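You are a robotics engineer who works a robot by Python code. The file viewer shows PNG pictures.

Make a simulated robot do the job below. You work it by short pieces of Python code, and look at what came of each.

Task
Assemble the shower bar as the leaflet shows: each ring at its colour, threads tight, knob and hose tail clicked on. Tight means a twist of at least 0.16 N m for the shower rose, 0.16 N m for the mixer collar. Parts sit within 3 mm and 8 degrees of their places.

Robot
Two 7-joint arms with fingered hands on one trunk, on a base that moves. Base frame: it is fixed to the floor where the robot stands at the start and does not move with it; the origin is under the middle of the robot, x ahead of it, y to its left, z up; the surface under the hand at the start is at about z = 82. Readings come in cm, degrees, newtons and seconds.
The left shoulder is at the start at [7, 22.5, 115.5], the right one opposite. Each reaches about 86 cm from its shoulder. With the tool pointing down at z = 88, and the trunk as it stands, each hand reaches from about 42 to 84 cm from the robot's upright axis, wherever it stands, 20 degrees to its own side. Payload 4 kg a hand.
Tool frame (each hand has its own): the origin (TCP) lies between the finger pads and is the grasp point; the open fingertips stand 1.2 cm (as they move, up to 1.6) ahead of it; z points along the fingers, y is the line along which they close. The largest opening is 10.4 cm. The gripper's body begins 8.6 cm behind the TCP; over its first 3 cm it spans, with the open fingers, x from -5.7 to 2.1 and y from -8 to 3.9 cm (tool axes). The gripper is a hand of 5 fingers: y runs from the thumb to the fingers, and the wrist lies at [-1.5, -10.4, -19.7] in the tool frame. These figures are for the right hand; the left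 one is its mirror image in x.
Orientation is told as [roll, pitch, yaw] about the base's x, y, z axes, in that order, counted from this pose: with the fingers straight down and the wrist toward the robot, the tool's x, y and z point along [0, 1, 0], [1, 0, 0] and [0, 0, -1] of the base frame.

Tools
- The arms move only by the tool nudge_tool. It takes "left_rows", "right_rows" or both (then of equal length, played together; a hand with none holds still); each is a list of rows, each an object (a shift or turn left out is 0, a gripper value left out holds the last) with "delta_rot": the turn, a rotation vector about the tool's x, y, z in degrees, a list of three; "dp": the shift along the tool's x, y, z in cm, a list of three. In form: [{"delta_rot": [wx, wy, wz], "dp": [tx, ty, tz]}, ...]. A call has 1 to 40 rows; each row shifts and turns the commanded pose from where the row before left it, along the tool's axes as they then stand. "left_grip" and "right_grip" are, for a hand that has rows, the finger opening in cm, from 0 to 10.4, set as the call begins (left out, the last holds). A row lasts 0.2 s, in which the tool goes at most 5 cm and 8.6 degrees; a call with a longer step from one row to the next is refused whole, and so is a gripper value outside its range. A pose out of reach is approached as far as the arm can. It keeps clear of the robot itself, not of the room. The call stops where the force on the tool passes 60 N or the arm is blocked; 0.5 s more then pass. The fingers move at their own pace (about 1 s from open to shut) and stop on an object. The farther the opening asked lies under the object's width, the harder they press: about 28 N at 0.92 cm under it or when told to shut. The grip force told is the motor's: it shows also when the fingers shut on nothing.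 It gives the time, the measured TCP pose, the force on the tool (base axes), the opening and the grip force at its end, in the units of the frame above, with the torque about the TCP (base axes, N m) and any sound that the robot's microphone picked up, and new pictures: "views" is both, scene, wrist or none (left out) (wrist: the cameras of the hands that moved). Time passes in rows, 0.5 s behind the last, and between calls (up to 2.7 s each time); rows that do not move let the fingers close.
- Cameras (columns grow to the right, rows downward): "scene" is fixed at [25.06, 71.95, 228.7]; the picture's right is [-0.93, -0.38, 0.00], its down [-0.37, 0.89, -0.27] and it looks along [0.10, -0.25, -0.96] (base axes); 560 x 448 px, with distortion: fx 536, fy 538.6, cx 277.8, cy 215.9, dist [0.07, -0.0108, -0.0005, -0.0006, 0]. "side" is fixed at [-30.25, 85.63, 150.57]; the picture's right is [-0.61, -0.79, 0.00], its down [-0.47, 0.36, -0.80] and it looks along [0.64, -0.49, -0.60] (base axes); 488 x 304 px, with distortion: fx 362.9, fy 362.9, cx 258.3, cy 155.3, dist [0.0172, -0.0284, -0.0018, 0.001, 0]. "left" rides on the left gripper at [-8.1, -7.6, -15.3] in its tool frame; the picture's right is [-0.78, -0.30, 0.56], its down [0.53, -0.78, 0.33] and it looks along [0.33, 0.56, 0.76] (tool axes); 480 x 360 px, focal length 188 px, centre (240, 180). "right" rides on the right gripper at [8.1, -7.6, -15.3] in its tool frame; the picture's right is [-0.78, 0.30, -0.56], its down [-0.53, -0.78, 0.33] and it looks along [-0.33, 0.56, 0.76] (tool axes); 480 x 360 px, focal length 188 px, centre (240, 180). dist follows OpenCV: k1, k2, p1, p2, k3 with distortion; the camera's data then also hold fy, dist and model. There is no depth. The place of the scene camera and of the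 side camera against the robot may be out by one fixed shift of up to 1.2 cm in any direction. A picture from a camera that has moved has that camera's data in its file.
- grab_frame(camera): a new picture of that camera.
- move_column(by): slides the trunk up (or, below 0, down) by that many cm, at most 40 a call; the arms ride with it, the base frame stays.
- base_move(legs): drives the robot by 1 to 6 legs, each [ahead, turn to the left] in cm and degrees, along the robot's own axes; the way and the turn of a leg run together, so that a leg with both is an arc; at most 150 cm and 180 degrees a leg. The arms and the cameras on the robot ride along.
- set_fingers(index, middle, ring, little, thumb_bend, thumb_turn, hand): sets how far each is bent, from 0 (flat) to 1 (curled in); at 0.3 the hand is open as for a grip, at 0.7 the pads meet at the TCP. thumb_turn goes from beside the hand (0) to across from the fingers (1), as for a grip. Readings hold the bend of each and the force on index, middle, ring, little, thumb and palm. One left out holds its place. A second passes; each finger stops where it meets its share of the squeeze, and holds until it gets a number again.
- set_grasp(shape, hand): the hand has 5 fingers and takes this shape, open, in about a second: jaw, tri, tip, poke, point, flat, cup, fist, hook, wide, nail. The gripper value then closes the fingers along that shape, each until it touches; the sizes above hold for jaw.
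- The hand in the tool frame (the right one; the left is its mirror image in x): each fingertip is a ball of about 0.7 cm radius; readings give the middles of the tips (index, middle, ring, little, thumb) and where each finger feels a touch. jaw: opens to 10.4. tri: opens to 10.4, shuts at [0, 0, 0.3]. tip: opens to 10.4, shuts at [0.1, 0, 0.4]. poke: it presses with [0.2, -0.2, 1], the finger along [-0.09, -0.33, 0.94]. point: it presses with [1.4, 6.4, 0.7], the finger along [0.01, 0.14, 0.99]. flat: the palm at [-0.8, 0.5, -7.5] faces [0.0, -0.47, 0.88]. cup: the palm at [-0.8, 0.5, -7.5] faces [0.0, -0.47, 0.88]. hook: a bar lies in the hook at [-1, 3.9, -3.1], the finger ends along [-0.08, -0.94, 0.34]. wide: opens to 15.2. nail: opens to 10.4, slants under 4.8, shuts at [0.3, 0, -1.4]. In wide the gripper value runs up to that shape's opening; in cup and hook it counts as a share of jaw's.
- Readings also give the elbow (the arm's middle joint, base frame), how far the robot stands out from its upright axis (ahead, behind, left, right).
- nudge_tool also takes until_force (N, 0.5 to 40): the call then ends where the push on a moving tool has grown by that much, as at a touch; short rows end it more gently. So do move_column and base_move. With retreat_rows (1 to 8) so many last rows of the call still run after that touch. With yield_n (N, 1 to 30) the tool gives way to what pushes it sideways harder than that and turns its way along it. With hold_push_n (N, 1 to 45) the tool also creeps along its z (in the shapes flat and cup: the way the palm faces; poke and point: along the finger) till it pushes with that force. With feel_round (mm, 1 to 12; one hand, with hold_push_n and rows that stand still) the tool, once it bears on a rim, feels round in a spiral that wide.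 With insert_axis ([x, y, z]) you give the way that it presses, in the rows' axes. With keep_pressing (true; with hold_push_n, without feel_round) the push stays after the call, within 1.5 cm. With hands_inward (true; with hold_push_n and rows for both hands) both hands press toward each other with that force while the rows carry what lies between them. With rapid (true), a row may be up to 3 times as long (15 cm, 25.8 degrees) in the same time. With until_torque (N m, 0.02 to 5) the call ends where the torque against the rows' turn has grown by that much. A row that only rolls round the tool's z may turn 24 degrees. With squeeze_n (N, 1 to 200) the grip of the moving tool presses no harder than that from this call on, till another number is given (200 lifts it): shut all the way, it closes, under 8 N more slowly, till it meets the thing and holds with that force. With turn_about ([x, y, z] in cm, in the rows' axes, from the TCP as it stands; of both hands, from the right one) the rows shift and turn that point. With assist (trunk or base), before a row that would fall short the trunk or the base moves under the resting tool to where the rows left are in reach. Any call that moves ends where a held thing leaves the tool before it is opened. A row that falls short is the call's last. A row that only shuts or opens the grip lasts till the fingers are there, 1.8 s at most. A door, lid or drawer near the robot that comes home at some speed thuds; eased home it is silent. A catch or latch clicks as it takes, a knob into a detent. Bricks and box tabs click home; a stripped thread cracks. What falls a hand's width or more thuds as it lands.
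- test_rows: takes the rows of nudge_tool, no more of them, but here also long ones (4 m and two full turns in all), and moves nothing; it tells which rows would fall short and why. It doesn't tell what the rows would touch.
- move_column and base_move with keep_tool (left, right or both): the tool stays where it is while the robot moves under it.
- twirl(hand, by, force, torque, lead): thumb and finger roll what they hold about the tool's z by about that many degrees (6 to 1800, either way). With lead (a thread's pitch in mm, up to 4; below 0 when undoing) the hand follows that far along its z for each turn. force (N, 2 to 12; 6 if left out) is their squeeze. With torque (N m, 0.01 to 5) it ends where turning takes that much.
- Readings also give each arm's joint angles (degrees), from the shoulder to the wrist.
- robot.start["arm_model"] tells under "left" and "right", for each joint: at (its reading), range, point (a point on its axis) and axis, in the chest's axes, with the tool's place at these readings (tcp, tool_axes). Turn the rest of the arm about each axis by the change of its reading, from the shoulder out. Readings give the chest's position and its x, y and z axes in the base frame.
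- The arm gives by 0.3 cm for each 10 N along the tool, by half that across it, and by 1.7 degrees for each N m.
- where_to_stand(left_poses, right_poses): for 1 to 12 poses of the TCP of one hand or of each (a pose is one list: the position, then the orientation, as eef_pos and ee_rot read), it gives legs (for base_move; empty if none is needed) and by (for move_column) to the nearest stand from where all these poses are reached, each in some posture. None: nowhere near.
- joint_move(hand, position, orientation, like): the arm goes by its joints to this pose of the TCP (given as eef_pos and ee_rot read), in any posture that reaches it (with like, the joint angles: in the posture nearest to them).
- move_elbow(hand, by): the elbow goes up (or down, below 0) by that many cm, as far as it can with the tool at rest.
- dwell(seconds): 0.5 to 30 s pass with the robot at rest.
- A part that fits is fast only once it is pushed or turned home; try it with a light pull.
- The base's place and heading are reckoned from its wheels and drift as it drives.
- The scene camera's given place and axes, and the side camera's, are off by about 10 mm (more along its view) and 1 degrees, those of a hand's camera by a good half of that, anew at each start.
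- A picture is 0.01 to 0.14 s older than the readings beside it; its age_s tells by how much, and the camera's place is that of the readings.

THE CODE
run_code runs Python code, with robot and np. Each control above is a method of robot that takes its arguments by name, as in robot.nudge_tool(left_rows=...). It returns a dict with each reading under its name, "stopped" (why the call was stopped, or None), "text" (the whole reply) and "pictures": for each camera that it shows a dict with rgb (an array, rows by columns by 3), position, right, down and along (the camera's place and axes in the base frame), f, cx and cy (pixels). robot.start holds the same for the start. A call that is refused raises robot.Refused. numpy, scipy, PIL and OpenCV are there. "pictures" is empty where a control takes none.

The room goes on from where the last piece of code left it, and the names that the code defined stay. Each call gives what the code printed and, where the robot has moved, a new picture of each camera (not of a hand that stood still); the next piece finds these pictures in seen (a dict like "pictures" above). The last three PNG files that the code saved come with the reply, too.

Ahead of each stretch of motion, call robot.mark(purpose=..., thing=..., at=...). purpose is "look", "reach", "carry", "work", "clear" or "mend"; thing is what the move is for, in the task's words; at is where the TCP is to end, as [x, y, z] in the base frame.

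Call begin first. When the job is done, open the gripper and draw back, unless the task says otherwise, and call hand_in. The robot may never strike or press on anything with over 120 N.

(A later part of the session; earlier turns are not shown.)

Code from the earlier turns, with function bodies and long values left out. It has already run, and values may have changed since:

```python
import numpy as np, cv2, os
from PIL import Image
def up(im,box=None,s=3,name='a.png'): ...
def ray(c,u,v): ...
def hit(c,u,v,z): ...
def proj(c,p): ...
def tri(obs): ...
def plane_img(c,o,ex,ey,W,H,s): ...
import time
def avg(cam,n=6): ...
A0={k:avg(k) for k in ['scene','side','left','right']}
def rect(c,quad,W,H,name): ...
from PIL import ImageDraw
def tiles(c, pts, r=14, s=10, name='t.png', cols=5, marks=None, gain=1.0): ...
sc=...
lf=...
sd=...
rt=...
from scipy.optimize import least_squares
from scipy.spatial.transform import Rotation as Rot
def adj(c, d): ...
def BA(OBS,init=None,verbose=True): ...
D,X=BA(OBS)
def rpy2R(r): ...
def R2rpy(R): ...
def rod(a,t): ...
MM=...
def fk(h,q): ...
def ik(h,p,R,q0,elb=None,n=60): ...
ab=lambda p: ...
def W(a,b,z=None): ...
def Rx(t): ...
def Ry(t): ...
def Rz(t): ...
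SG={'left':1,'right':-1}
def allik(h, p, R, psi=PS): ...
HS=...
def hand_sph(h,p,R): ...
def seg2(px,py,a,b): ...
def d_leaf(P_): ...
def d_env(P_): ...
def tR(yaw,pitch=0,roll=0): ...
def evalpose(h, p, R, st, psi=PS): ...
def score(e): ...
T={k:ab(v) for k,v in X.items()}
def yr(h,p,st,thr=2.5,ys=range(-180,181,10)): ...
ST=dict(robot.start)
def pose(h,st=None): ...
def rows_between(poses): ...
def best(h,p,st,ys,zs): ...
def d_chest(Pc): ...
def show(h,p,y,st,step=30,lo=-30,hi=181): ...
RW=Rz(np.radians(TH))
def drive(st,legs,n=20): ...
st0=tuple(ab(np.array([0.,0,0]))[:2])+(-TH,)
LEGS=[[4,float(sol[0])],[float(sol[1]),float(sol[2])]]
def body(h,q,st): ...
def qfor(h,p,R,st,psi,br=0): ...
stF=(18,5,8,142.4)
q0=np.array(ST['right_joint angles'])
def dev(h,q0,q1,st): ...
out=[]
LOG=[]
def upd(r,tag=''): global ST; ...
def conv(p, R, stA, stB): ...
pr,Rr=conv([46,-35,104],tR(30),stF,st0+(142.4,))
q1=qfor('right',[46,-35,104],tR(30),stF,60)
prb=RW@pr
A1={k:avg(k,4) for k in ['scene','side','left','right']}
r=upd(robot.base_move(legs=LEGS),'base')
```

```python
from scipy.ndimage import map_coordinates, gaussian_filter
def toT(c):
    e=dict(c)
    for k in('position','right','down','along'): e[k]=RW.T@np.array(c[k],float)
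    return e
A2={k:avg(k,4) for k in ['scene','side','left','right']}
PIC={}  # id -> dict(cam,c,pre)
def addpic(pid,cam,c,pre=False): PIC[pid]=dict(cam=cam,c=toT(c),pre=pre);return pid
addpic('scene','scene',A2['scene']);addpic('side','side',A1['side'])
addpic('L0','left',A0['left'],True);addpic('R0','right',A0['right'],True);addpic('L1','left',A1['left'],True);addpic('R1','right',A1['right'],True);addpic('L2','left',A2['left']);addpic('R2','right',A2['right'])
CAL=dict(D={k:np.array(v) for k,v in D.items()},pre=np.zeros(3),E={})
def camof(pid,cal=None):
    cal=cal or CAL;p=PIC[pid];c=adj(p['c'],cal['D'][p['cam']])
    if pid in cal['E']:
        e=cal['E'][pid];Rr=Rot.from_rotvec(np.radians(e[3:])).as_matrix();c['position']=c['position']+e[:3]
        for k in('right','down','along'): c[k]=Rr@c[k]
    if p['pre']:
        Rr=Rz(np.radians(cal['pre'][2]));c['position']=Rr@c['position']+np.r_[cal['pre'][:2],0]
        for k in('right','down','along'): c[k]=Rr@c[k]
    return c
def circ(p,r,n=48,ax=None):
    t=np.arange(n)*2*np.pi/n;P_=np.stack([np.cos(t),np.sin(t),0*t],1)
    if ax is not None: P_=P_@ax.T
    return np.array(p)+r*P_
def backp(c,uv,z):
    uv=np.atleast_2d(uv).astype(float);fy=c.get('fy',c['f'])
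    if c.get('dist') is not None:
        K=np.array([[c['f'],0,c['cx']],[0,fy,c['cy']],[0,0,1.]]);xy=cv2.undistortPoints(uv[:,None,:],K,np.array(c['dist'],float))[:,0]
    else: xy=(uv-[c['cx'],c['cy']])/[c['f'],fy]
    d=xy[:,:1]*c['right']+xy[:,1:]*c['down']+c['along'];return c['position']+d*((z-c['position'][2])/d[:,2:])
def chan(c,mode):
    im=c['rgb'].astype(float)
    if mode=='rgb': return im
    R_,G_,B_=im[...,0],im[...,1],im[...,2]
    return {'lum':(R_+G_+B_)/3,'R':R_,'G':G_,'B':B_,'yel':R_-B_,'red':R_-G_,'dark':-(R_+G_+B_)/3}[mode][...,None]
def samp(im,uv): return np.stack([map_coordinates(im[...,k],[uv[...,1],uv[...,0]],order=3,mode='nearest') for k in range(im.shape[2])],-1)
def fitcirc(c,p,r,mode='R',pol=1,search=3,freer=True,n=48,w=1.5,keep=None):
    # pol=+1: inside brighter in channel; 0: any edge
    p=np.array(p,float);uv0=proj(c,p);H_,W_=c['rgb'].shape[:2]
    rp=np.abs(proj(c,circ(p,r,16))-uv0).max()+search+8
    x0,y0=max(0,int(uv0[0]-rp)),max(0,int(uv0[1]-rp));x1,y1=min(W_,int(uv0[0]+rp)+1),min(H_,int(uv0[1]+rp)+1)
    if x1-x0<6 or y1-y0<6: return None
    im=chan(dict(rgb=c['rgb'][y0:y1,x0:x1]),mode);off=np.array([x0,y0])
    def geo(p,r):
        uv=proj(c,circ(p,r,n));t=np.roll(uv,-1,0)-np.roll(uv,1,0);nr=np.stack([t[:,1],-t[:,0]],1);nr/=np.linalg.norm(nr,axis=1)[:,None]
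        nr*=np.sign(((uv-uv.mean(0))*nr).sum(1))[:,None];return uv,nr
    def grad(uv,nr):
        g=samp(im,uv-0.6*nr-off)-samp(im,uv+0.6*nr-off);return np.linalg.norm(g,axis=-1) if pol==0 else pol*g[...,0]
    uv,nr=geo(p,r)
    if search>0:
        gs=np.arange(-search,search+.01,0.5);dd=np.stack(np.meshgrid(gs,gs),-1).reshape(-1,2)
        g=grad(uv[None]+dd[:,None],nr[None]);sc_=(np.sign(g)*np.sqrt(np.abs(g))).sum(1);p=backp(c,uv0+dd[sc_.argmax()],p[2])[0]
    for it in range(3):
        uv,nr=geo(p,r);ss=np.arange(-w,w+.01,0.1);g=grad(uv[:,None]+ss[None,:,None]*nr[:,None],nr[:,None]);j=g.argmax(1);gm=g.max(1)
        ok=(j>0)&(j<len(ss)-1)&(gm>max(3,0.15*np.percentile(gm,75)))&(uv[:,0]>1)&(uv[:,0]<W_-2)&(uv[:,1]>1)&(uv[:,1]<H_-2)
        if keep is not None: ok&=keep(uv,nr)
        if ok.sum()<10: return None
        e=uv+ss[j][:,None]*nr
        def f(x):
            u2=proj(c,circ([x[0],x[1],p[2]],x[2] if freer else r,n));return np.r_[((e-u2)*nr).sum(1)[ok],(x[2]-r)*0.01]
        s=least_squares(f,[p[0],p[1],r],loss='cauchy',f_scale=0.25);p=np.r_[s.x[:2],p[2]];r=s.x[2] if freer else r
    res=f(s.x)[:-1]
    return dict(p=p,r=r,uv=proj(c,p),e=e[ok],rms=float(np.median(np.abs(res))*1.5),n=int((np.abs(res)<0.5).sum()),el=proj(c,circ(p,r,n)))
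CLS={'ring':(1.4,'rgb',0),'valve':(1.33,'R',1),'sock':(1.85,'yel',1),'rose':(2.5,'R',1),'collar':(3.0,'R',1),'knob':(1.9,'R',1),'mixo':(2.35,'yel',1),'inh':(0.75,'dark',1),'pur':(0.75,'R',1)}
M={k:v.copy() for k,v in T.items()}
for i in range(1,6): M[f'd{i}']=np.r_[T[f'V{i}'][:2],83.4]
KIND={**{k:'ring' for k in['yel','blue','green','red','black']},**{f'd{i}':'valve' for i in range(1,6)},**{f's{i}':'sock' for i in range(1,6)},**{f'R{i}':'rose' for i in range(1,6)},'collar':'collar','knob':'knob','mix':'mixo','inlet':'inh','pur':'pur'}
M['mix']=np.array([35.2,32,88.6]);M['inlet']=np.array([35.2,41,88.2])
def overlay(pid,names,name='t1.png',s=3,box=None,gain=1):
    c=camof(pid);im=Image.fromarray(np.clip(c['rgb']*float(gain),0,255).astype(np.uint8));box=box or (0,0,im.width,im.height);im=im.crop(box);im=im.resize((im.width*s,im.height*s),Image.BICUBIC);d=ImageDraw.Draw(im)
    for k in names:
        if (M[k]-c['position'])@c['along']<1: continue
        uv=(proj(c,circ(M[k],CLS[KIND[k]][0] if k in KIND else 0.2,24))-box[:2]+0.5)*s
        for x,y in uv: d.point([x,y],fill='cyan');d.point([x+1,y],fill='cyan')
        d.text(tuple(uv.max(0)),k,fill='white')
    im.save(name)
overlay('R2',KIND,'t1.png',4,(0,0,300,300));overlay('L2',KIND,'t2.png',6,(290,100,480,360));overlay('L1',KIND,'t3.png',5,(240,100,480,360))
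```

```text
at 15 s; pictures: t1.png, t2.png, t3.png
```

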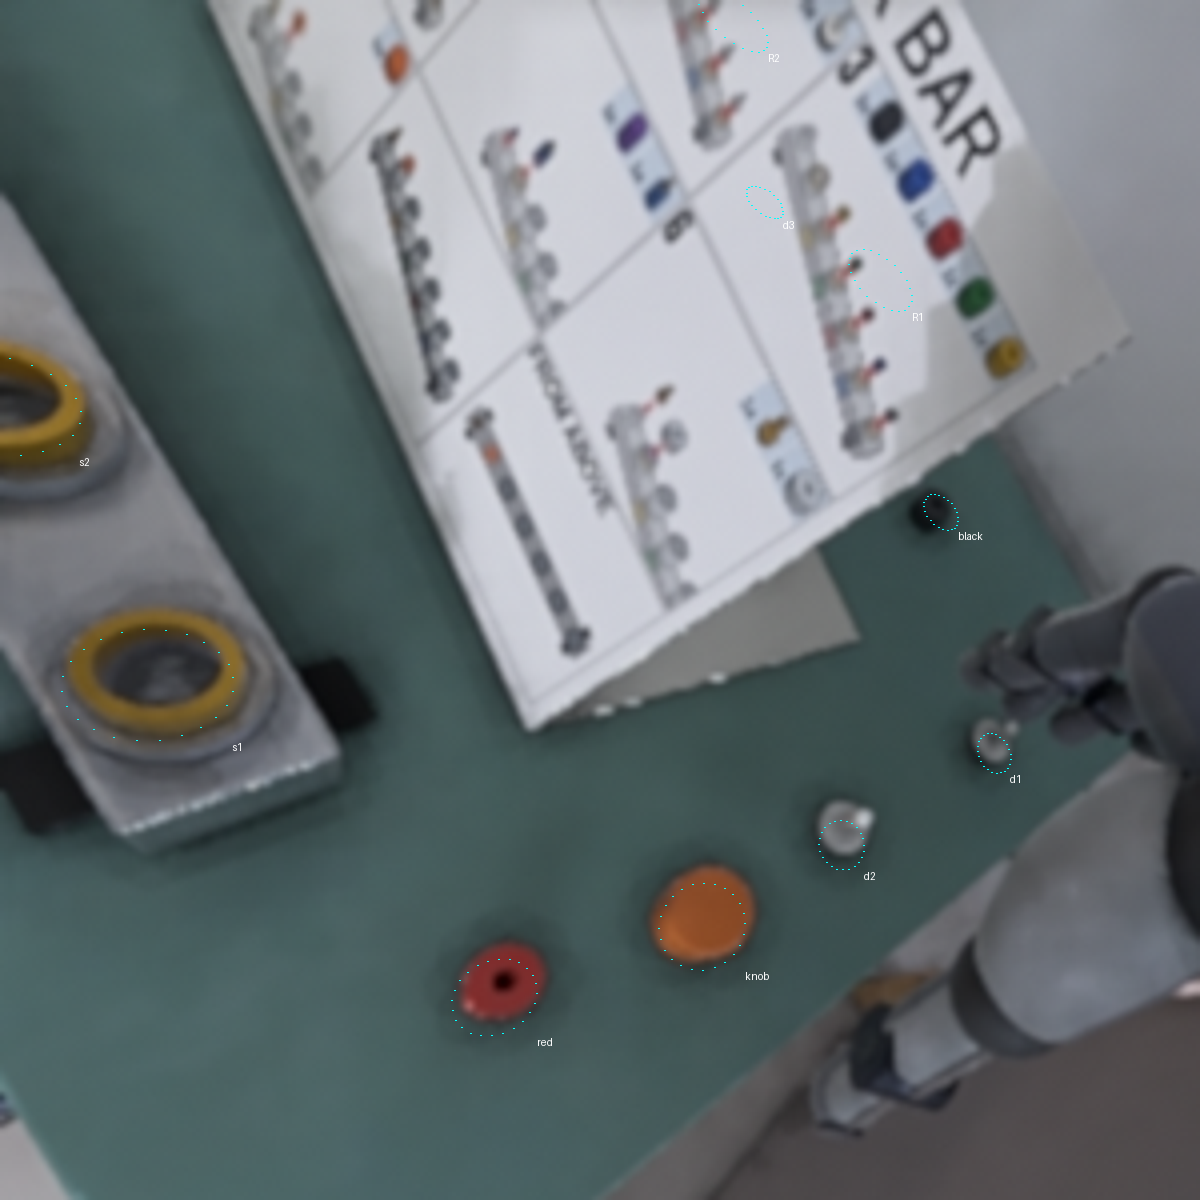

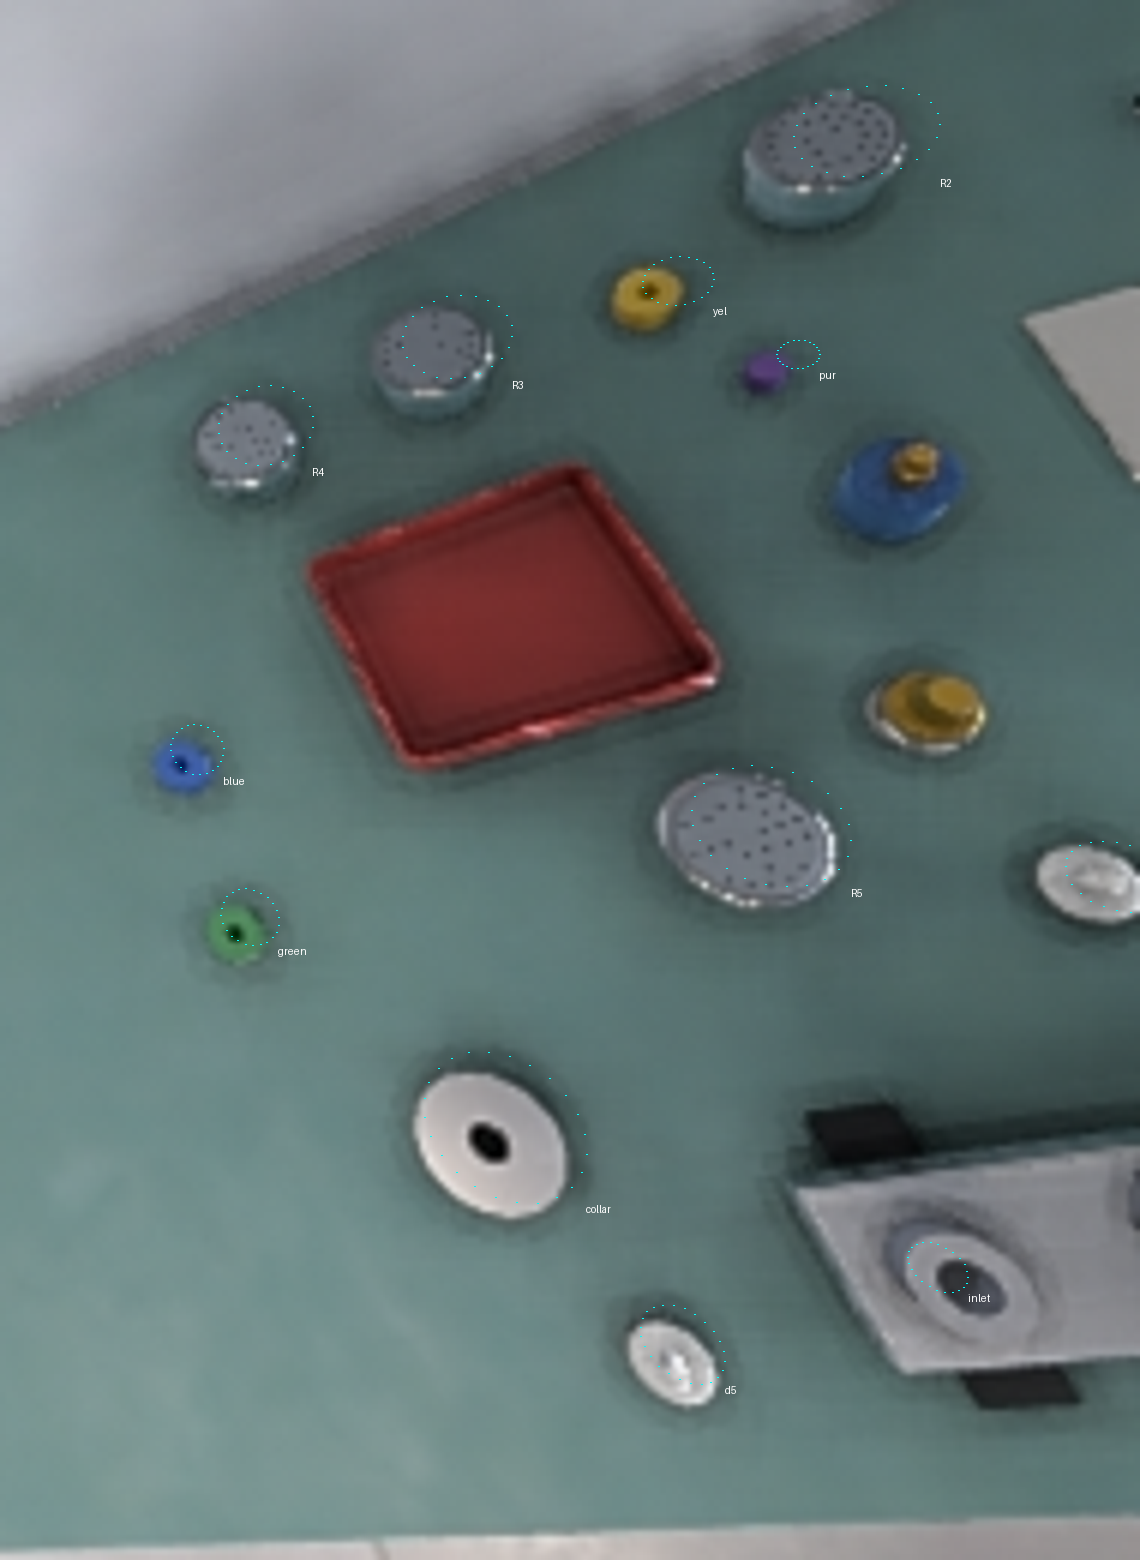

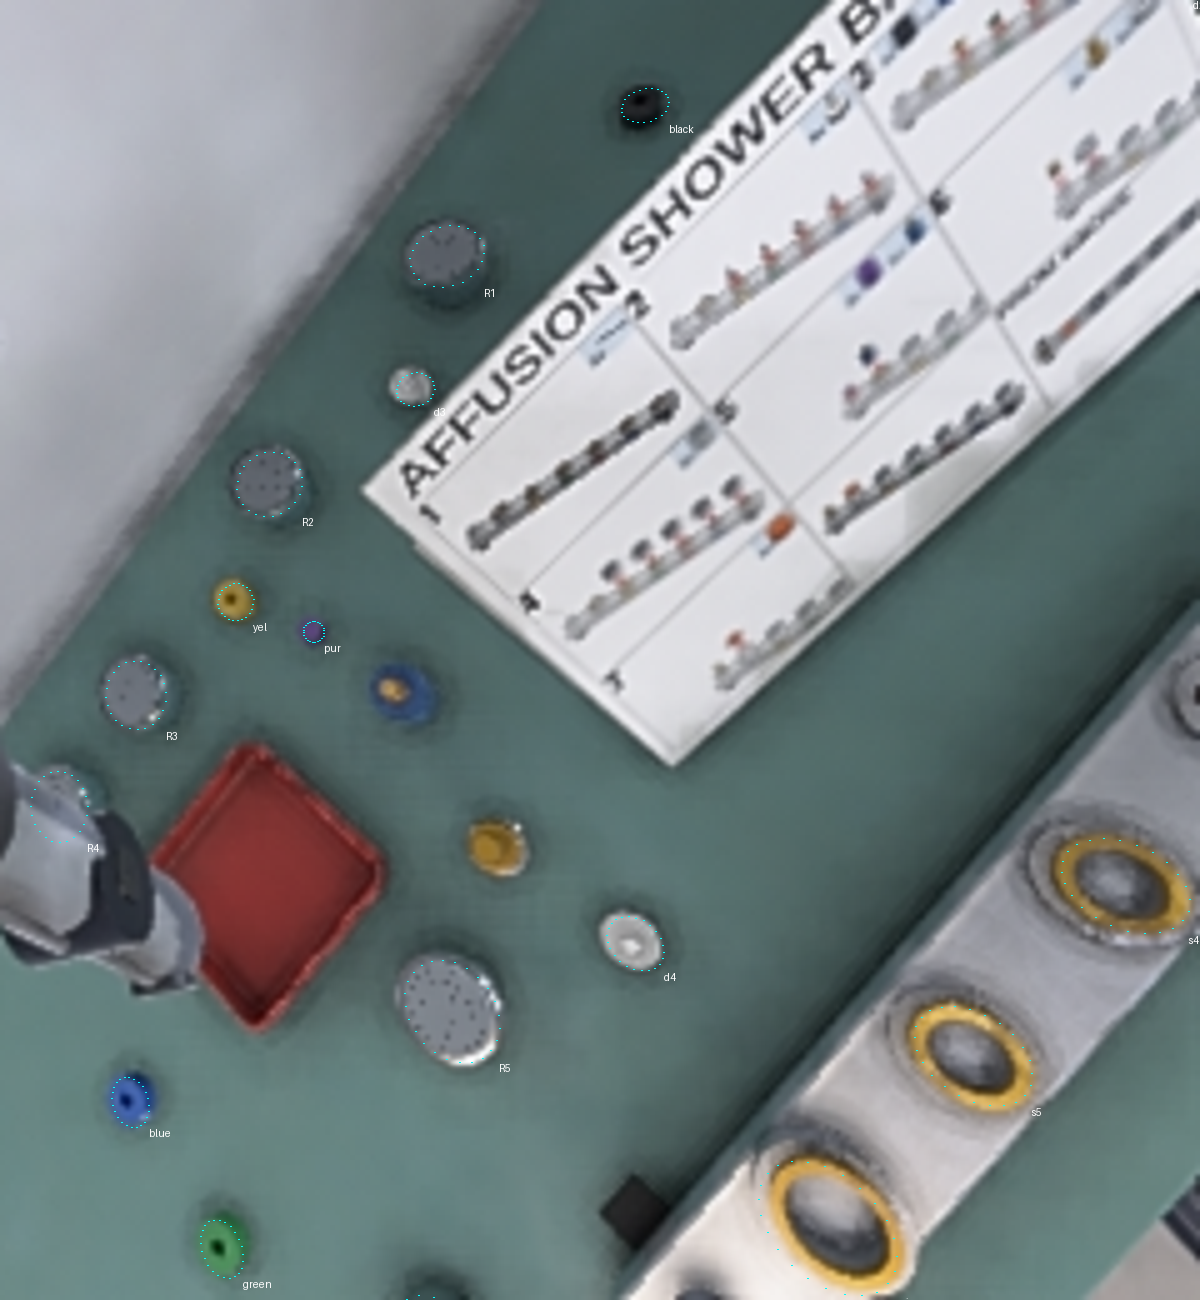

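```python
OB={}
for cam,pid,dd in [('scene','scene',sc),('side','side',sd),('left','L0',lf),('right','R0',rt)]:
    for k,uv in dd.items():
        if k in('g02','g32','thr','ixr','wr','wl','ell'): continue
        OB[(pid,k)]=(np.array(uv,float),0.6)
def man(pid,dd,s,x0,y0,sig=0.7):
    for k,(x,y) in dd.items(): OB[(pid,k)]=(np.array([x/s+x0-0.5,y/s+y0-0.5]),sig)
man('R2',dict(red=(503,981),knob=(708,912),d2=(841,827),V2=(863,819),V1=(1013,728),d1=(989,740),s1=(159,668),TR=(1132,338),BR=(530,731),g12=(689,198),g22=(541,329),g21=(417,63)),4,0,0)
man('L2',dict(R2=(824,140),yel=(649,291),R3=(433,348),R4=(245,439),pur=(768,369),cart=(921,457),tail=(955,694),R5=(748,835),blue=(181,766),green=(235,933),collar=(489,1143),d5=(673,1362),inlet=(970,1288),d4=(1093,883)),6,290,100)
man('L1',dict(black=(641,102),R1=(446,255),d3=(411,386),R2=(267,481),yel=(231,599),pur=(313,631),R3=(135,691),cart=(390,688),tail=(486,850),d4=(631,940),R5=(448,1010),blue=(127,1101),green=(218,1248),s4=(1122,885),s5=(971,1056),mix=(838,1224),TL=(362,490),BL=(672,768),g11=(723,398),g21=(795,503),g12=(929,193),g22=(990,313)),5,240,100)
man('R1',dict(red=(806,362),V2=(965,237),V1=(1033,172),s1=(487,77),tabFR=(1145,187),tabNR=(858,640),BR=(690,205),barFR=(604,178),barNR=(535,227)),5,20,0,1.0)
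ZG=[['yel','blue','green','red','black'],['R1','R2','R3','R4','R5'],['V1','V2','V3','V4','V5'],['d1','d2','d3','d4','d5'],['s1','s2','s3','s4','s5'],['barFR','barNR']]
AX=[(f'V{i}',f'd{i}') for i in range(1,6)]
ZPR={'tabNR':(82,1),'tabFR':(82,1),'BL':(82.2,1),'BR':(82.2,1),'d1':(83.4,1)}
EXTRA=[]
def BA2(verbose=True,thr=0.8):
    from scipy.sparse import lil_matrix
    names=sorted({k for _,k in OB});cams=['scene','side','left','right'];hp=[p for p in PIC if PIC[p]['cam'] in('left','right') and any(q==p for q,_ in OB)]
    ix={k:27+3*i for i,k in enumerate(names)};o=27+3*len(names);ie={p:o+6*i for i,p in enumerate(hp)}
    x0=np.r_[np.concatenate([CAL['D'][c] for c in cams]),CAL['pre'],np.concatenate([M[k] for k in names]),np.concatenate([CAL['E'].get(p,np.zeros(6)) for p in hp])]
    byp={}
    for (p,k),(uv,s) in OB.items(): byp.setdefault(p,[]).append((k,uv,s))
    byp={p:([a[0] for a in v],np.array([a[1] for a in v]),np.array([a[2] for a in v])) for p,v in byp.items()}
    def un(x): return dict(D={c:x[6*i:6*i+6] for i,c in enumerate(cams)},pre=x[24:27],E={p:x[i:i+6] for p,i in ie.items()}),{k:x[i:i+3] for k,i in ix.items()}
    def f(x):
        cal,Y=un(x);r=[]
        for p,(ks,uv,s) in byp.items():
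            e=((proj(camof(p,cal),np.array([Y[k] for k in ks]))-uv)/s[:,None]).ravel();r.append(np.sign(e)*np.sqrt(8*(np.sqrt(1+e*e/4)-1)))
        for c in cams: r.append(cal['D'][c]/(np.array([1.5,1.5,2,1,1,1]) if c in('scene','side') else np.array([.4,.4,.6,.6,.6,.6])))
        r.append(cal['pre']/[1,1,1])
        for p in hp: r.append(cal['E'][p]/np.array([.07,.07,.07,.06,.06,.06]))
        for g in ZG:
            z=np.array([Y[k][2] for k in g if k in Y]);r.append((z-z.mean())/0.01)
        for a,b in AX:
            if a in Y and b in Y: r.append((Y[a][:2]-Y[b][:2])/0.01)
        r.append([(Y[k][2]-z)/s for k,(z,s) in ZPR.items() if k in Y])
        for i in range(2,5): r.append((Y[f's{i-1}']+Y[f's{i+1}']-2*Y[f's{i}'])[:2]/0.01)
        u=Y['s5']-Y['s1'];u=u/np.linalg.norm(u)
        r.append([np.cross(u[:2],(Y[k]-Y['s1'])[:2])/0.01 for k in('mix','inlet')])
        for g in EXTRA: r.append(np.atleast_1d(g(Y,cal)))
        return np.concatenate(r)
    s=least_squares(f,x0,method='lm',max_nfev=len(x0)*12)
    cal,Y=un(s.x);CAL.update(D=cal['D'],pre=cal['pre']);CAL['E'].update(cal['E']);M.update({k:v.copy() for k,v in Y.items()})
    cov=np.linalg.inv(s.jac.T@s.jac);sdv=np.sqrt(np.diag(cov))
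    if verbose:
        print('cost',round(2*s.cost,1),'n',len(s.fun)-len(x0))
        for i,c in enumerate(cams): print(c,CAL['D'][c].round(2),sdv[6*i:6*i+6].round(2))
        print('pre',CAL['pre'].round(2))
        bad=[(p,k,(proj(camof(p),M[k])-uv).round(1).tolist()) for (p,k),(uv,sg) in OB.items() if np.abs(proj(camof(p),M[k])-uv).max()>thr];print('bad',bad)
    return {k:sdv[i:i+3] for k,i in ix.items()}
t0=time.time();SD=BA2(thr=1.0);print(time.time()-t0)
for k in SD: print(k,M[k].round(2),SD[k].round(2))
```

```text
cost 82.4 n 188
scene [ 0.74 -0.69 -2.51  0.72 -0.3  -0.5 ] [0.74 0.71 0.5  0.26 0.28 0.19]
side [ 0.73  0.58 -1.1   0.32 -1.02 -0.35] [0.59 0.48 0.52 0.21 0.24 0.24]
left [-0.4   0.    1.18 -0.01  0.01  0.04] [0.3  0.3  0.35 0.21 0.18 0.17]
right [ 0.34  0.39 -0.35  0.2   0.57 -0.49] [0.28 0.27 0.34 0.18 0.3  0.18]
pre [0.23 0.22 0.9 ]
bad [('scene', 'g22', [0.3, 1.1]), ('L1', 'g11', [-1.8, 1.5]), ('L1', 'g12', [-0.4, 1.1]), ('R1', 'V1', [0.5, -1.5]), ('R1', 'barFR', [1.7, -0.3])]
3.556905508041382
BL [49.9  19.69 82.22] [0.34 0.31 1.  ]
BR [ 45.45 -22.09  82.18] [0.31 0.3  0.35]
R1 [79.05 -1.1  86.06] [0.34 0.31 0.34]
R2 [79.26 20.15 86.06] [0.34 0.3  0.34]
R3 [77.34 39.01 86.06] [0.37 0.32 0.34]
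R4 [76.73 49.53 86.06] [0.39 0.33 0.34]
R5 [50.53 38.67 86.06] [0.35 0.32 0.34]
TL [ 64.97  18.02 108.03] [0.34 0.28 0.39]
TR [ 60.4  -23.65 108.33] [0.3  0.26 0.31]
V1 [ 69.   -33.65  85.29] [0.33 0.28 0.33]
V2 [ 56.4  -33.41  85.29] [0.3  0.29 0.33]
V3 [75.99  7.98 85.29] [0.34 0.3  0.33]
V4 [46.26 29.06 85.29] [0.34 0.31 0.33]
V5 [32.37 50.51 85.29] [0.39 0.35 0.33]
barFR [ 38.75 -21.31  85.62] [0.32 0.31 0.33]
barNR [ 32.78 -21.42  85.63] [0.33 0.32 0.33]
black [ 75.3  -17.57  83.61] [0.34 0.32 0.33]
blue [60.75 60.06 83.61] [0.39 0.36 0.33]
cart [62.95 26.17 88.36] [0.33 0.3  0.38]
collar [40.92 53.37 84.37] [0.39 0.35 0.41]
d1 [ 69.   -33.65  83.06] [0.33 0.28 0.37]
d2 [ 56.4  -33.41  83.06] [0.3  0.29 0.37]
d3 [75.99  7.98 83.06] [0.34 0.3  0.37]
d4 [46.26 29.06 83.06] [0.34 0.31 0.37]
d5 [32.37 50.51 83.06] [0.39 0.35 0.37]
g11 [57.54  4.05 97.3 ] [0.33 0.39 0.63]
g12 [55.93 -8.81 98.26] [0.29 0.27 0.31]
g21 [52.91  5.16 90.83] [0.31 0.29 0.34]
g22 [51.63 -8.28 90.87] [0.3  0.28 0.34]
green [51.72 60.63 83.61] [0.4  0.35 0.33]
inlet [35.06 40.69 89.05] [0.37 0.35 0.41]
knob [ 47.73 -33.31  84.  ] [0.31 0.31 0.41]
mix [35.15 32.12 88.97] [0.35 0.34 0.37]
pur [70.56 26.89 83.67] [0.35 0.3  0.4 ]
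red [ 39.78 -31.36  83.61] [0.31 0.31 0.33]
s1 [ 35.71 -17.35  87.8 ] [0.32 0.3  0.32]
s2 [35.6  -7.37 87.8 ] [0.32 0.3  0.32]
s3 [35.49  2.61 87.8 ] [0.32 0.3  0.32]
s4 [35.37 12.59 87.8 ] [0.33 0.31 0.32]
s5 [35.26 22.57 87.8 ] [0.34 0.32 0.32]
tabFR [ 87.49 -40.14  81.77] [0.53 0.39 0.52]
tabNR [ 27.75 -40.86  81.96] [0.34 0.36 0.38]
tail [53.86 30.01 87.14] [0.33 0.3  0.37]
yel [76.63 28.91 83.61] [0.35 0.3  0.33]
at 15 s; pictures: none, as the robot has not moved
```

```python
from scipy.interpolate import CubicSpline
from scipy.spatial.transform import Slerp
for k in [k for k in OB if k[1]=='g11']: OB.pop(k)
def meas(h,st=None):
    p,R=pose(h,st);return RW.T@p,RW.T@R
def stand(st=None):
    st=st or ST;c=RW.T@np.array(st['chest position']);ax=RW.T@np.array(st['chest axes'][0]);return (c[0],c[1],float(np.degrees(np.arctan2(ax[1],ax[0]))),c[2])
def yawof(R): return float(np.degrees(np.arctan2(R[1,1],R[0,1])))
def psiof(h):
    q=np.array(ST[h+'_joint angles']);p,R,pts,_=fk(h,q);ps=np.arange(-180,180,1.);k=allik(h,p,R,np.radians(ps));return ps[np.linalg.norm(k['el']-pts[3],axis=1).argmin()] if k else None
CMD={h:meas(h) for h in SG}
def path(p0,Ra,vias,Rb=None,v=3.2,w=6.0,blend=4.0,nmin=2,rspan=(0,1),n=None):
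    # polyline with rounded corners, eased speed; turn spread over the way
    pts=[np.array(p0,float)]+[np.array(x,float) for x in vias];dense=[pts[0]]
    for i in range(1,len(pts)-1):
        a,b,c=pts[i-1:i+2];la,lc=np.linalg.norm(a-b),np.linalg.norm(c-b)
        ra=min(blend,la*(0.5 if i>1 else 0.6));rc=min(blend,lc*(0.5 if i<len(pts)-2 else 0.6));A_=b+(a-b)*ra/max(la,1e-9);C_=b+(c-b)*rc/max(lc,1e-9)
        for t in np.linspace(0,1,9): dense.append((1-t)**2*A_+2*t*(1-t)*b+t*t*C_)
    dense=np.array(dense+[pts[-1]]);s=np.r_[0,np.cumsum(np.linalg.norm(np.diff(dense,axis=0),axis=1)+1e-9)]
    Rb=Ra if Rb is None else Rb;rv=Rot.from_matrix(Rb@Ra.T).as_rotvec();ang=np.degrees(np.linalg.norm(rv))/(rspan[1]-rspan[0])
    if n is None: n=int(max(nmin,np.ceil(max(s[-1]/v,ang/w))+(2 if s[-1]>4 or ang>10 else 0)))
    wt=np.minimum(1,np.minimum(np.arange(1,n+1),np.arange(n,0,-1))/3.);u=np.r_[0,np.cumsum(wt)/wt.sum()]
    out=[]
    for t in u:
        tr=np.clip((t-rspan[0])/(rspan[1]-rspan[0]),0,1)
        out.append((np.array([np.interp(t*s[-1],s,dense[:,k]) for k in range(3)]),Rot.from_rotvec(rv*tr).as_matrix()@Ra))
    return out
def brief(h,r=None):
    p,R=meas(h);d=Rot.from_matrix(R@CMD[h][1].T).as_rotvec(degrees=True)
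    print(f"{h} t{ST['time']} p{p.round(2)} yaw {yawof(R):.1f} err{(p-CMD[h][0]).round(2)}{d.round(1)} F{(RW.T@np.array(ST[h+'_ft_force'])).round(1)} T{(RW.T@np.array(ST[h+'_torque'])).round(2)} gap {ST[h+'_finger_gap']} gf {ST[h+'_grasp_force']} ff{ST[h+'_finger forces']} q{np.round(ST[h+'_joint angles']).astype(int)} psi {psiof(h)} chest {ST['chest position'][2]}")
STD=set(robot.start.keys())
def extra(r):
    e={k:v for k,v in r.items() if k not in STD and k!='pictures'}
    if r.get('stopped') or e: print('  STOP:',r.get('stopped'),e)
def clear_now(h):
    Pw,r_,Pc,p=body(h,np.array(ST[h+'_joint angles']),stand());d=d_env(Pw)-r_;return d[:len(HS)].min().round(1),d[len(HS):].min().round(1)
def check(h,poses,psi=None,pr=True):
    st=stand();psi=psiof(h) if psi is None else psi;hs=[];as_=[]
    for p,R in poses:
        e=evalpose(h,p,R,st,np.radians([psi-15.,psi,psi+15.]))
        if e is None: print('out of reach',p);continue
        hs.append(e['hand']);as_.append(e['arm'].min())
    t=robot.test_rows(**{h+'_rows':rows_between(poses)})['text'].split('\n')[0]
    if pr: print('check',h,len(poses)-1,'rows; hand',round(min(hs),1),'arm',round(min(as_),1),'|',t)
    return min(hs),min(as_),('fall short' not in t or 'no row' in t.lower())
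def run(paths,grip=None,tag='',**kw):
    a=dict(kw)
    for h,ps in paths.items():
        a[h+'_rows']=rows_between(ps)
        if grip is not None and (not isinstance(grip,dict) or h in grip): a[h+'_grip']=float(grip[h] if isinstance(grip,dict) else grip)
    r=upd(robot.nudge_tool(**a),tag)
    for h,ps in paths.items():
        CMD[h]=ps[-1];brief(h)
        if r.get('stopped') or 'hold_push_n' in kw: CMD[h]=(meas(h)[0],ps[-1][1] if np.degrees(Rot.from_matrix(meas(h)[1]@ps[-1][1].T).magnitude())<0.8 else meas(h)[1])
    extra(r);return r
def mark(purpose,thing,p): robot.mark(purpose=purpose,thing=thing,at=[round(float(x),1) for x in RW@np.array(p,float)])
def snap(h,pid,n=3):
    addpic(pid,h,avg(h,n));PIC[pid]['tcp']=meas(h);PIC[pid]['cmd']=CMD[h];PIC[pid]['tips']=np.array(ST[h+'_fingertips']);return pid
print(stand())
tgt=np.r_[M['V2'][:2],90.0]
ps=path(*CMD['right'],[tgt],tR(30));check('right',ps)
mark('reach','valve',np.r_[M['V2'][:2],84.9])
r=upd(robot.set_grasp(shape='tri',hand='right'));print(r['right_fingertips'],r['right_bend'])
r=run({'right':ps},grip=3.0);print(r['right_fingertips'],r['right_bend'])
snap('right','R3')
```

```text
(np.float64(18.214505249482613), np.float64(5.43212651882947), 8.964240504714724, np.float64(142.54))
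check right 8 rows; hand 4.5 arm 14.4 | every row is in reach
[[0.9, 5.72, 0.26], [-0.8, 5.9, 0.45], [-2.49, -0.74, -5.25], [-3.56, -0.97, -5.69], [0.01, -5.85, 0.16]] [0.31, 0.3, 0.93, 0.92, 0.3, 0.97]
right t18.1 p[ 56.5  -33.45  89.98] yaw 30.2 err[ 0.1  -0.04 -0.02][ 0.1 -0.1  0.2] F[-0.3  0.   0.1] T[-0.01  0.03 -0.04] gap 2.88 gf 0.0 ff[0.0, 0.1, 0.0, 0.0, 0.0, 0.0] q[-27  23  29  98  62 -59 -55] psi 50.0 chest 142.55
  STOP: None {"right joints allow a turn about the tool's z of": [60.0, -170.0]}
[[0.89, 2.16, 0.4], [-0.83, 2.16, 0.33], [-2.47, -0.67, -5.49], [-3.76, -0.95, -6.21], [0.02, -2.25, 0.25]] [0.59, 0.59, 0.95, 0.96, 0.59, 1.0]
at 18 s; pictures: scene, right, side
```

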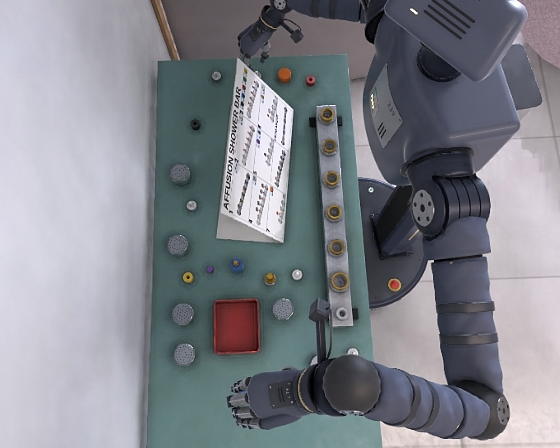

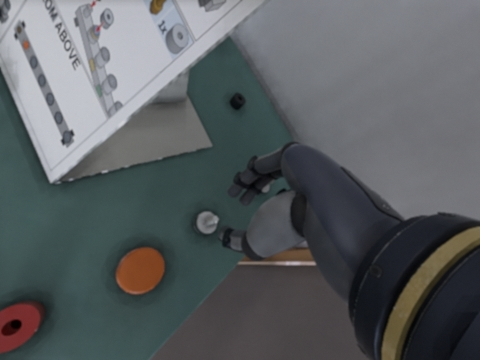

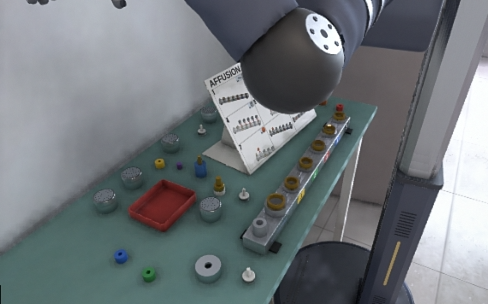

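```python
def view(pid,box,s=8,name='t1.png',circs=(),pts=(),tips=True,gain=1.4):
    c=camof(pid);u0,v0,u1,v1=box;im=np.clip(c['rgb'].astype(float)*gain,0,255).astype(np.uint8)
    Mx=np.array([[1/s,0,u0-0.5+0.5/s],[0,1/s,v0-0.5+0.5/s]])
    t=Image.fromarray(cv2.warpAffine(im,Mx,((u1-u0)*s,(v1-v0)*s),flags=cv2.INTER_CUBIC|cv2.WARP_INVERSE_MAP));d=ImageDraw.Draw(t)
    f=lambda uv:(np.atleast_2d(uv)-[u0,v0]+0.5)*s-0.5
    for a in range(u0,u1):
        if a%10==0: x=f([a,0])[0,0];d.line([x,0,x,8],fill='yellow');d.text((x-8,9),str(a),fill='yellow')
    for b in range(v0,v1):
        if b%10==0: y=f([0,b])[0,1];d.line([0,y,8,y],fill='yellow');d.text((9,y-5),str(b),fill='yellow')
    for cc in circs:
        for x,y in f(proj(c,circ(cc[0],cc[1],32,cc[2] if len(cc)>2 else None))): d.ellipse([x-1,y-1,x+1,y+1],fill='cyan')
    for p in pts:
        x,y=f(proj(c,p) if len(p)==3 else p)[0];d.line([x-4,y,x+4,y],fill='red');d.line([x,y-4,x,y+4],fill='red')
    if tips and 'tips' in PIC[pid]:
        p,R=tcpof(pid)
        for tp in PIC[pid]['tips'][[0,1,4]]:
            w=p+R@tp;n=w-c['position'];n/=np.linalg.norm(n);e1=np.cross(n,[0,0,1.]);e1/=np.linalg.norm(e1)
            for x,y in f(proj(c,circ(w,0.7,20,np.stack([e1,np.cross(n,e1),n],1)))): d.ellipse([x-1,y-1,x+1,y+1],fill='lime')
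    if name: t.save(name)
    return t
def tcpof(pid):
    p,R=PIC[pid]['tcp'];c0=PIC[pid]['c']['position']
    if pid in CAL['E']:
        e=CAL['E'][pid];Rr=Rot.from_rotvec(np.radians(e[3:])).as_matrix();return c0+e[:3]+Rr@(p-c0),Rr@R
    return p,R
view('R3',(180,160,280,265),12,'t1.png',[(M['d2'],1.33),(M['V2'],0.33),(M['V1'],0.33)])
view('R3',(0,0,270,360),4,'t2.png',[(M['knob'],1.9),(M['red'],1.4),(M['black'],1.4)],[M['BR'],M['tabFR']])
```

```text
at 18 s; pictures: t1.png, t2.png
```

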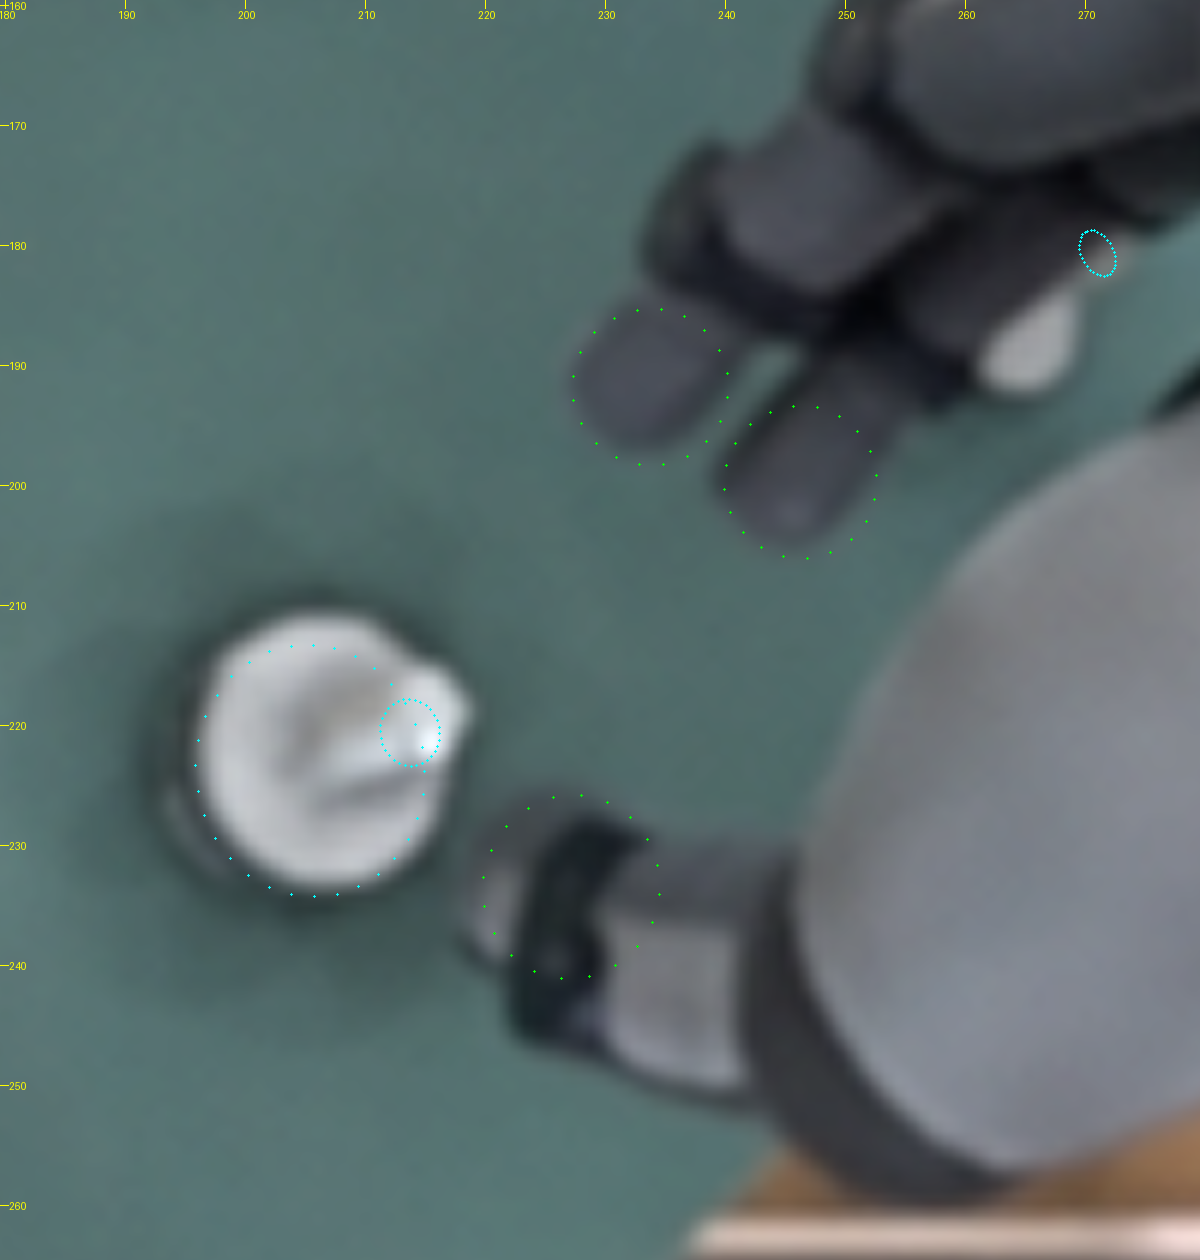

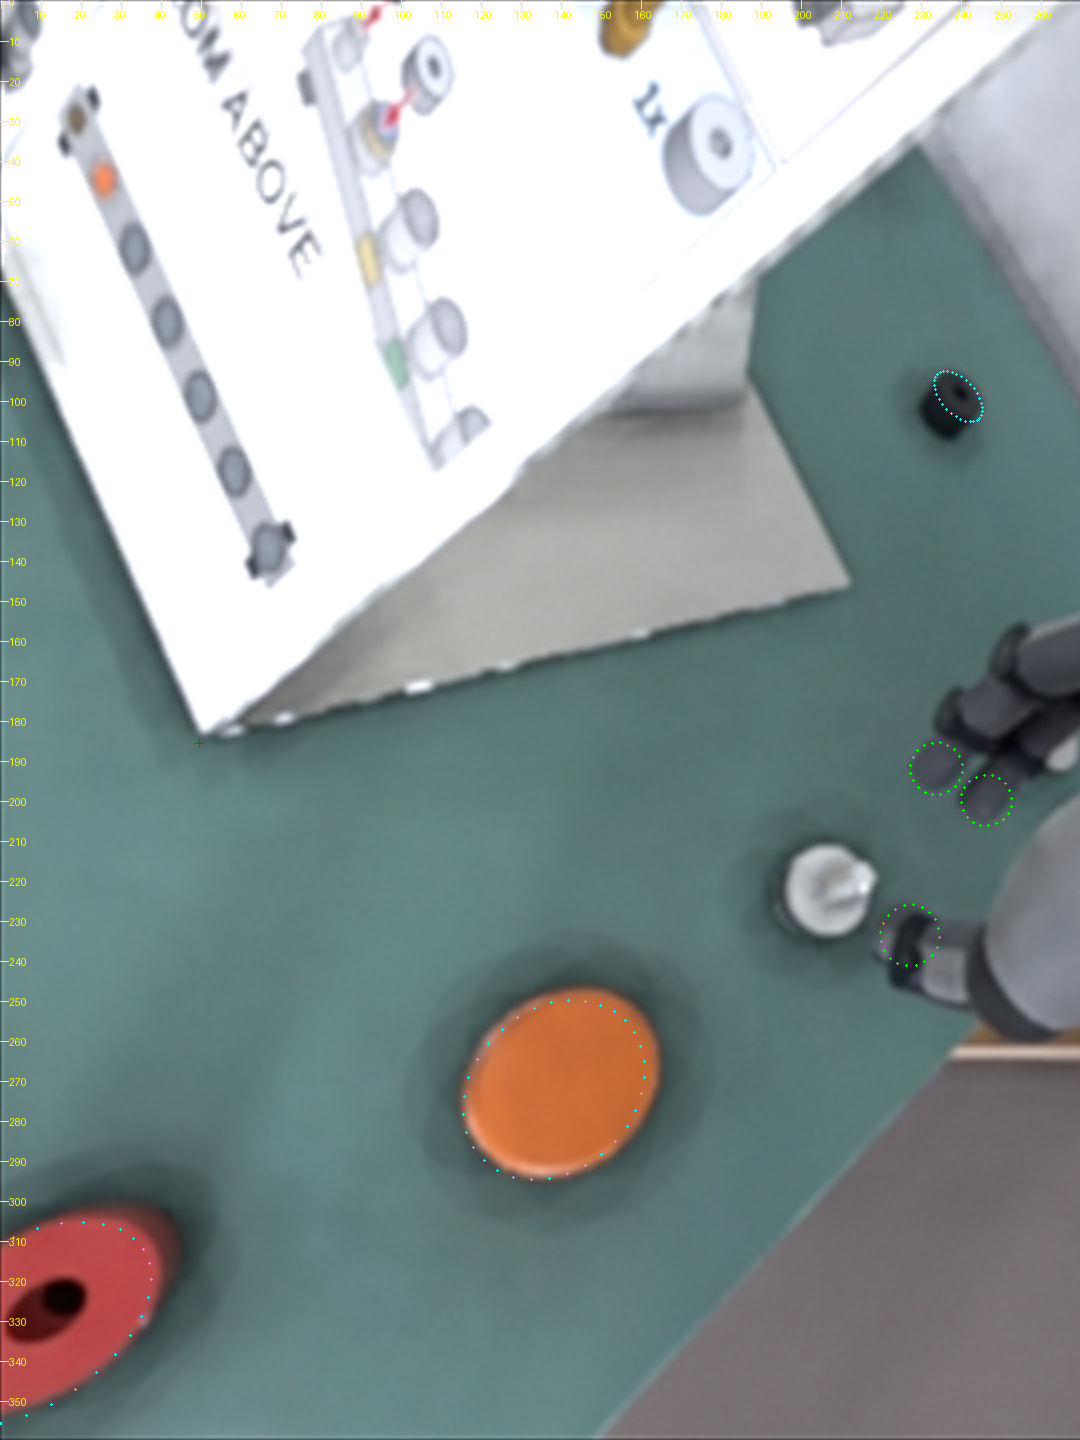

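```python
FITS={}
def autofit(pid,names,search=3,sig=0.3,name=None,add=True,r=None,gain=1.3,w=1.5):
    c=camof(pid);ts=[]
    for k in names:
        rr,mode,pol=CLS[KIND[k]];f=fitcirc(c,M[k],r or rr,mode,pol,search,w=w)
        if f is None: print(pid,k,'fail');continue
        FITS[(pid,k)]=f;print(pid,k,'d',(f['p']-M[k])[:2].round(2),'r',round(f['r'],3),'rms',round(f['rms'],2),'n',f['n'],'uv',f['uv'].round(1))
        if add: OB[(pid,k)]=(f['uv'],sig if f['n']>30 else 2*sig)
        h=int(np.abs(f['el']-f['uv']).max()+6);u,v=np.round(f['uv']).astype(int)
        t=view(pid,(u-h,v-h,u+h,v+h),max(3,int(150/h)),None,[(f['p'],f['r'])],[f['uv']],tips=False,gain=gain).resize((300,300));ImageDraw.Draw(t).text((120,285),pid+' '+k,fill='white');ts.append(t)
    TS.extend(ts)
TS=[]
def flush(name='t1.png',cols=5):
    out=Image.new('RGB',(min(cols,len(TS))*302,((len(TS)+cols-1)//cols)*302))
    for i,t in enumerate(TS): out.paste(t,((i%cols)*302,(i//cols)*302))
    out.save(name);TS.clear()
TIPOB=[]
def tipob(pid,i,uv,s=0.5):
    p,R=PIC[pid]['tcp'];TIPOB.append((PIC[pid]['cam'],PIC[pid]['c'],p+R@PIC[pid]['tips'][i],np.array(uv,float),s))
EXTRA[:]=[lambda Y,cal:np.concatenate([(proj(adj(c,cal['D'][h]),w)-uv)/s for h,c,w,uv,s in TIPOB])]
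tipob('R3',0,(233,190.5));tipob('R3',1,(245.3,199));tipob('R3',4,(225.7,233),0.8)
CLS['knob']=(2.0,'R',1)
autofit('R3',['d2','knob']);autofit('R2',['d2','knob','s1','red']);autofit('R0',['d2','s1','red']);autofit('L1',['s4','s5','mix','d4']);autofit('L0',['d4','R5']);autofit('L2',['d5','collar','inlet','R5'])
autofit('scene',['s1','s2','s3','s4','s5','mix','inlet','d1','d3','d4','d5'],search=1.5)
flush(cols=6)
OB[('R3','BR')]=(np.array([50,183.3]),0.7);OB[('R3','black')]=(np.array([239.1,97.6]),0.5);OB[('R3','V2')]=(np.array([215.2,219.4]),0.7)
```

```text
R3 d2 d [0.26 0.1 ] r 1.444 rms 0.15 n 44 uv [206.9 221.8]
R3 knob d [0.21 0.04] r 2.043 rms 0.39 n 41 uv [141.5 269.2]
R2 d2 d [0.12 0.  ] r 1.456 rms 0.13 n 42 uv [210.5 206.4]
R2 knob d [ 0.02 -0.06] r 2.093 rms 0.16 n 35 uv [176.8 227.5]
R2 s1 d [0.02 0.06] r 1.925 rms 0.15 n 45 uv [ 39.6 165.8]
R2 red d [-0.03 -0.04] r 1.411 rms 0.16 n 46 uv [125.4 244.9]
R0 d2 d [ 0.14 -0.05] r 1.478 rms 0.1 n 42 uv [213.  214.9]
R0 s1 d [0.02 0.01] r 1.925 rms 0.29 n 47 uv [131.9 332.9]
R0 red d [0.05 0.04] r 1.377 rms 0.15 n 40 uv [204.2 288.8]
L1 s4 d [0.04 0.06] r 1.945 rms 0.15 n 48 uv [463.6 276.3]
L1 s5 d [0.03 0.09] r 1.944 rms 0.15 n 48 uv [433.5 310.8]
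L1 mix d [0.02 0.06] r 2.28 rms 0.23 n 48 uv [406.5 344.2]
L1 d4 d [0.12 0.06] r 1.408 rms 0.15 n 48 uv [365.6 287.6]
L0 d4 d [ 0.07 -0.02] r 1.41 rms 0.15 n 48 uv [359.1 304.9]
L0 R5 d [-0.22  0.03] r 2.496 rms 0.42 n 29 uv [301.2 327.7]
L2 d5 d [-0.06  0.04] r 1.389 rms 0.14 n 48 uv [401.5 326.7]
L2 collar d [-0.03  0.05] r 2.839 rms 0.15 n 48 uv [370.9 290. ]
L2 inlet d [-0.02 -0.01] r 0.821 rms 0.14 n 48 uv [451.3 314.2]
L2 R5 d [-0.36 -0.03] r 2.535 rms 0.49 n 26 uv [415.  240.3]
scene s1 d [0.04 0.03] r 2.068 rms 0.17 n 44 uv [326.9 113.8]
scene s2 d [ 0.03 -0.02] r 2.048 rms 0.15 n 47 uv [329.2 145.2]
scene s3 d [ 0.03 -0.05] r 2.048 rms 0.15 n 48 uv [331.5 177.8]
scene s4 d [ 0.02 -0.06] r 2.029 rms 0.13 n 48 uv [334.  211.5]
scene s5 d [ 0.02 -0.06] r 2.032 rms 0.02 n 48 uv [336.5 246.5]
scene mix d [-0.   -0.11] r 2.375 rms 0.04 n 48 uv [339.6 280.4]
scene inlet d [ 0.   -0.17] r 0.836 rms 0.16 n 48 uv [342.1 312.9]
scene d1 d [-0.1  -0.06] r 1.389 rms 0.14 n 48 uv [216.   75.4]
scene d3 d [ 0.05 -0.08] r 1.384 rms 0.14 n 48 uv [191.1 204.9]
scene d4 d [ 0.06 -0.07] r 1.402 rms 0.13 n 48 uv [296.7 274.3]
scene d5 d [-0.1  -0.03] r 1.376 rms 0.13 n 29 uv [352.5 353.1]
at 18 s; pictures: t1.png
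```

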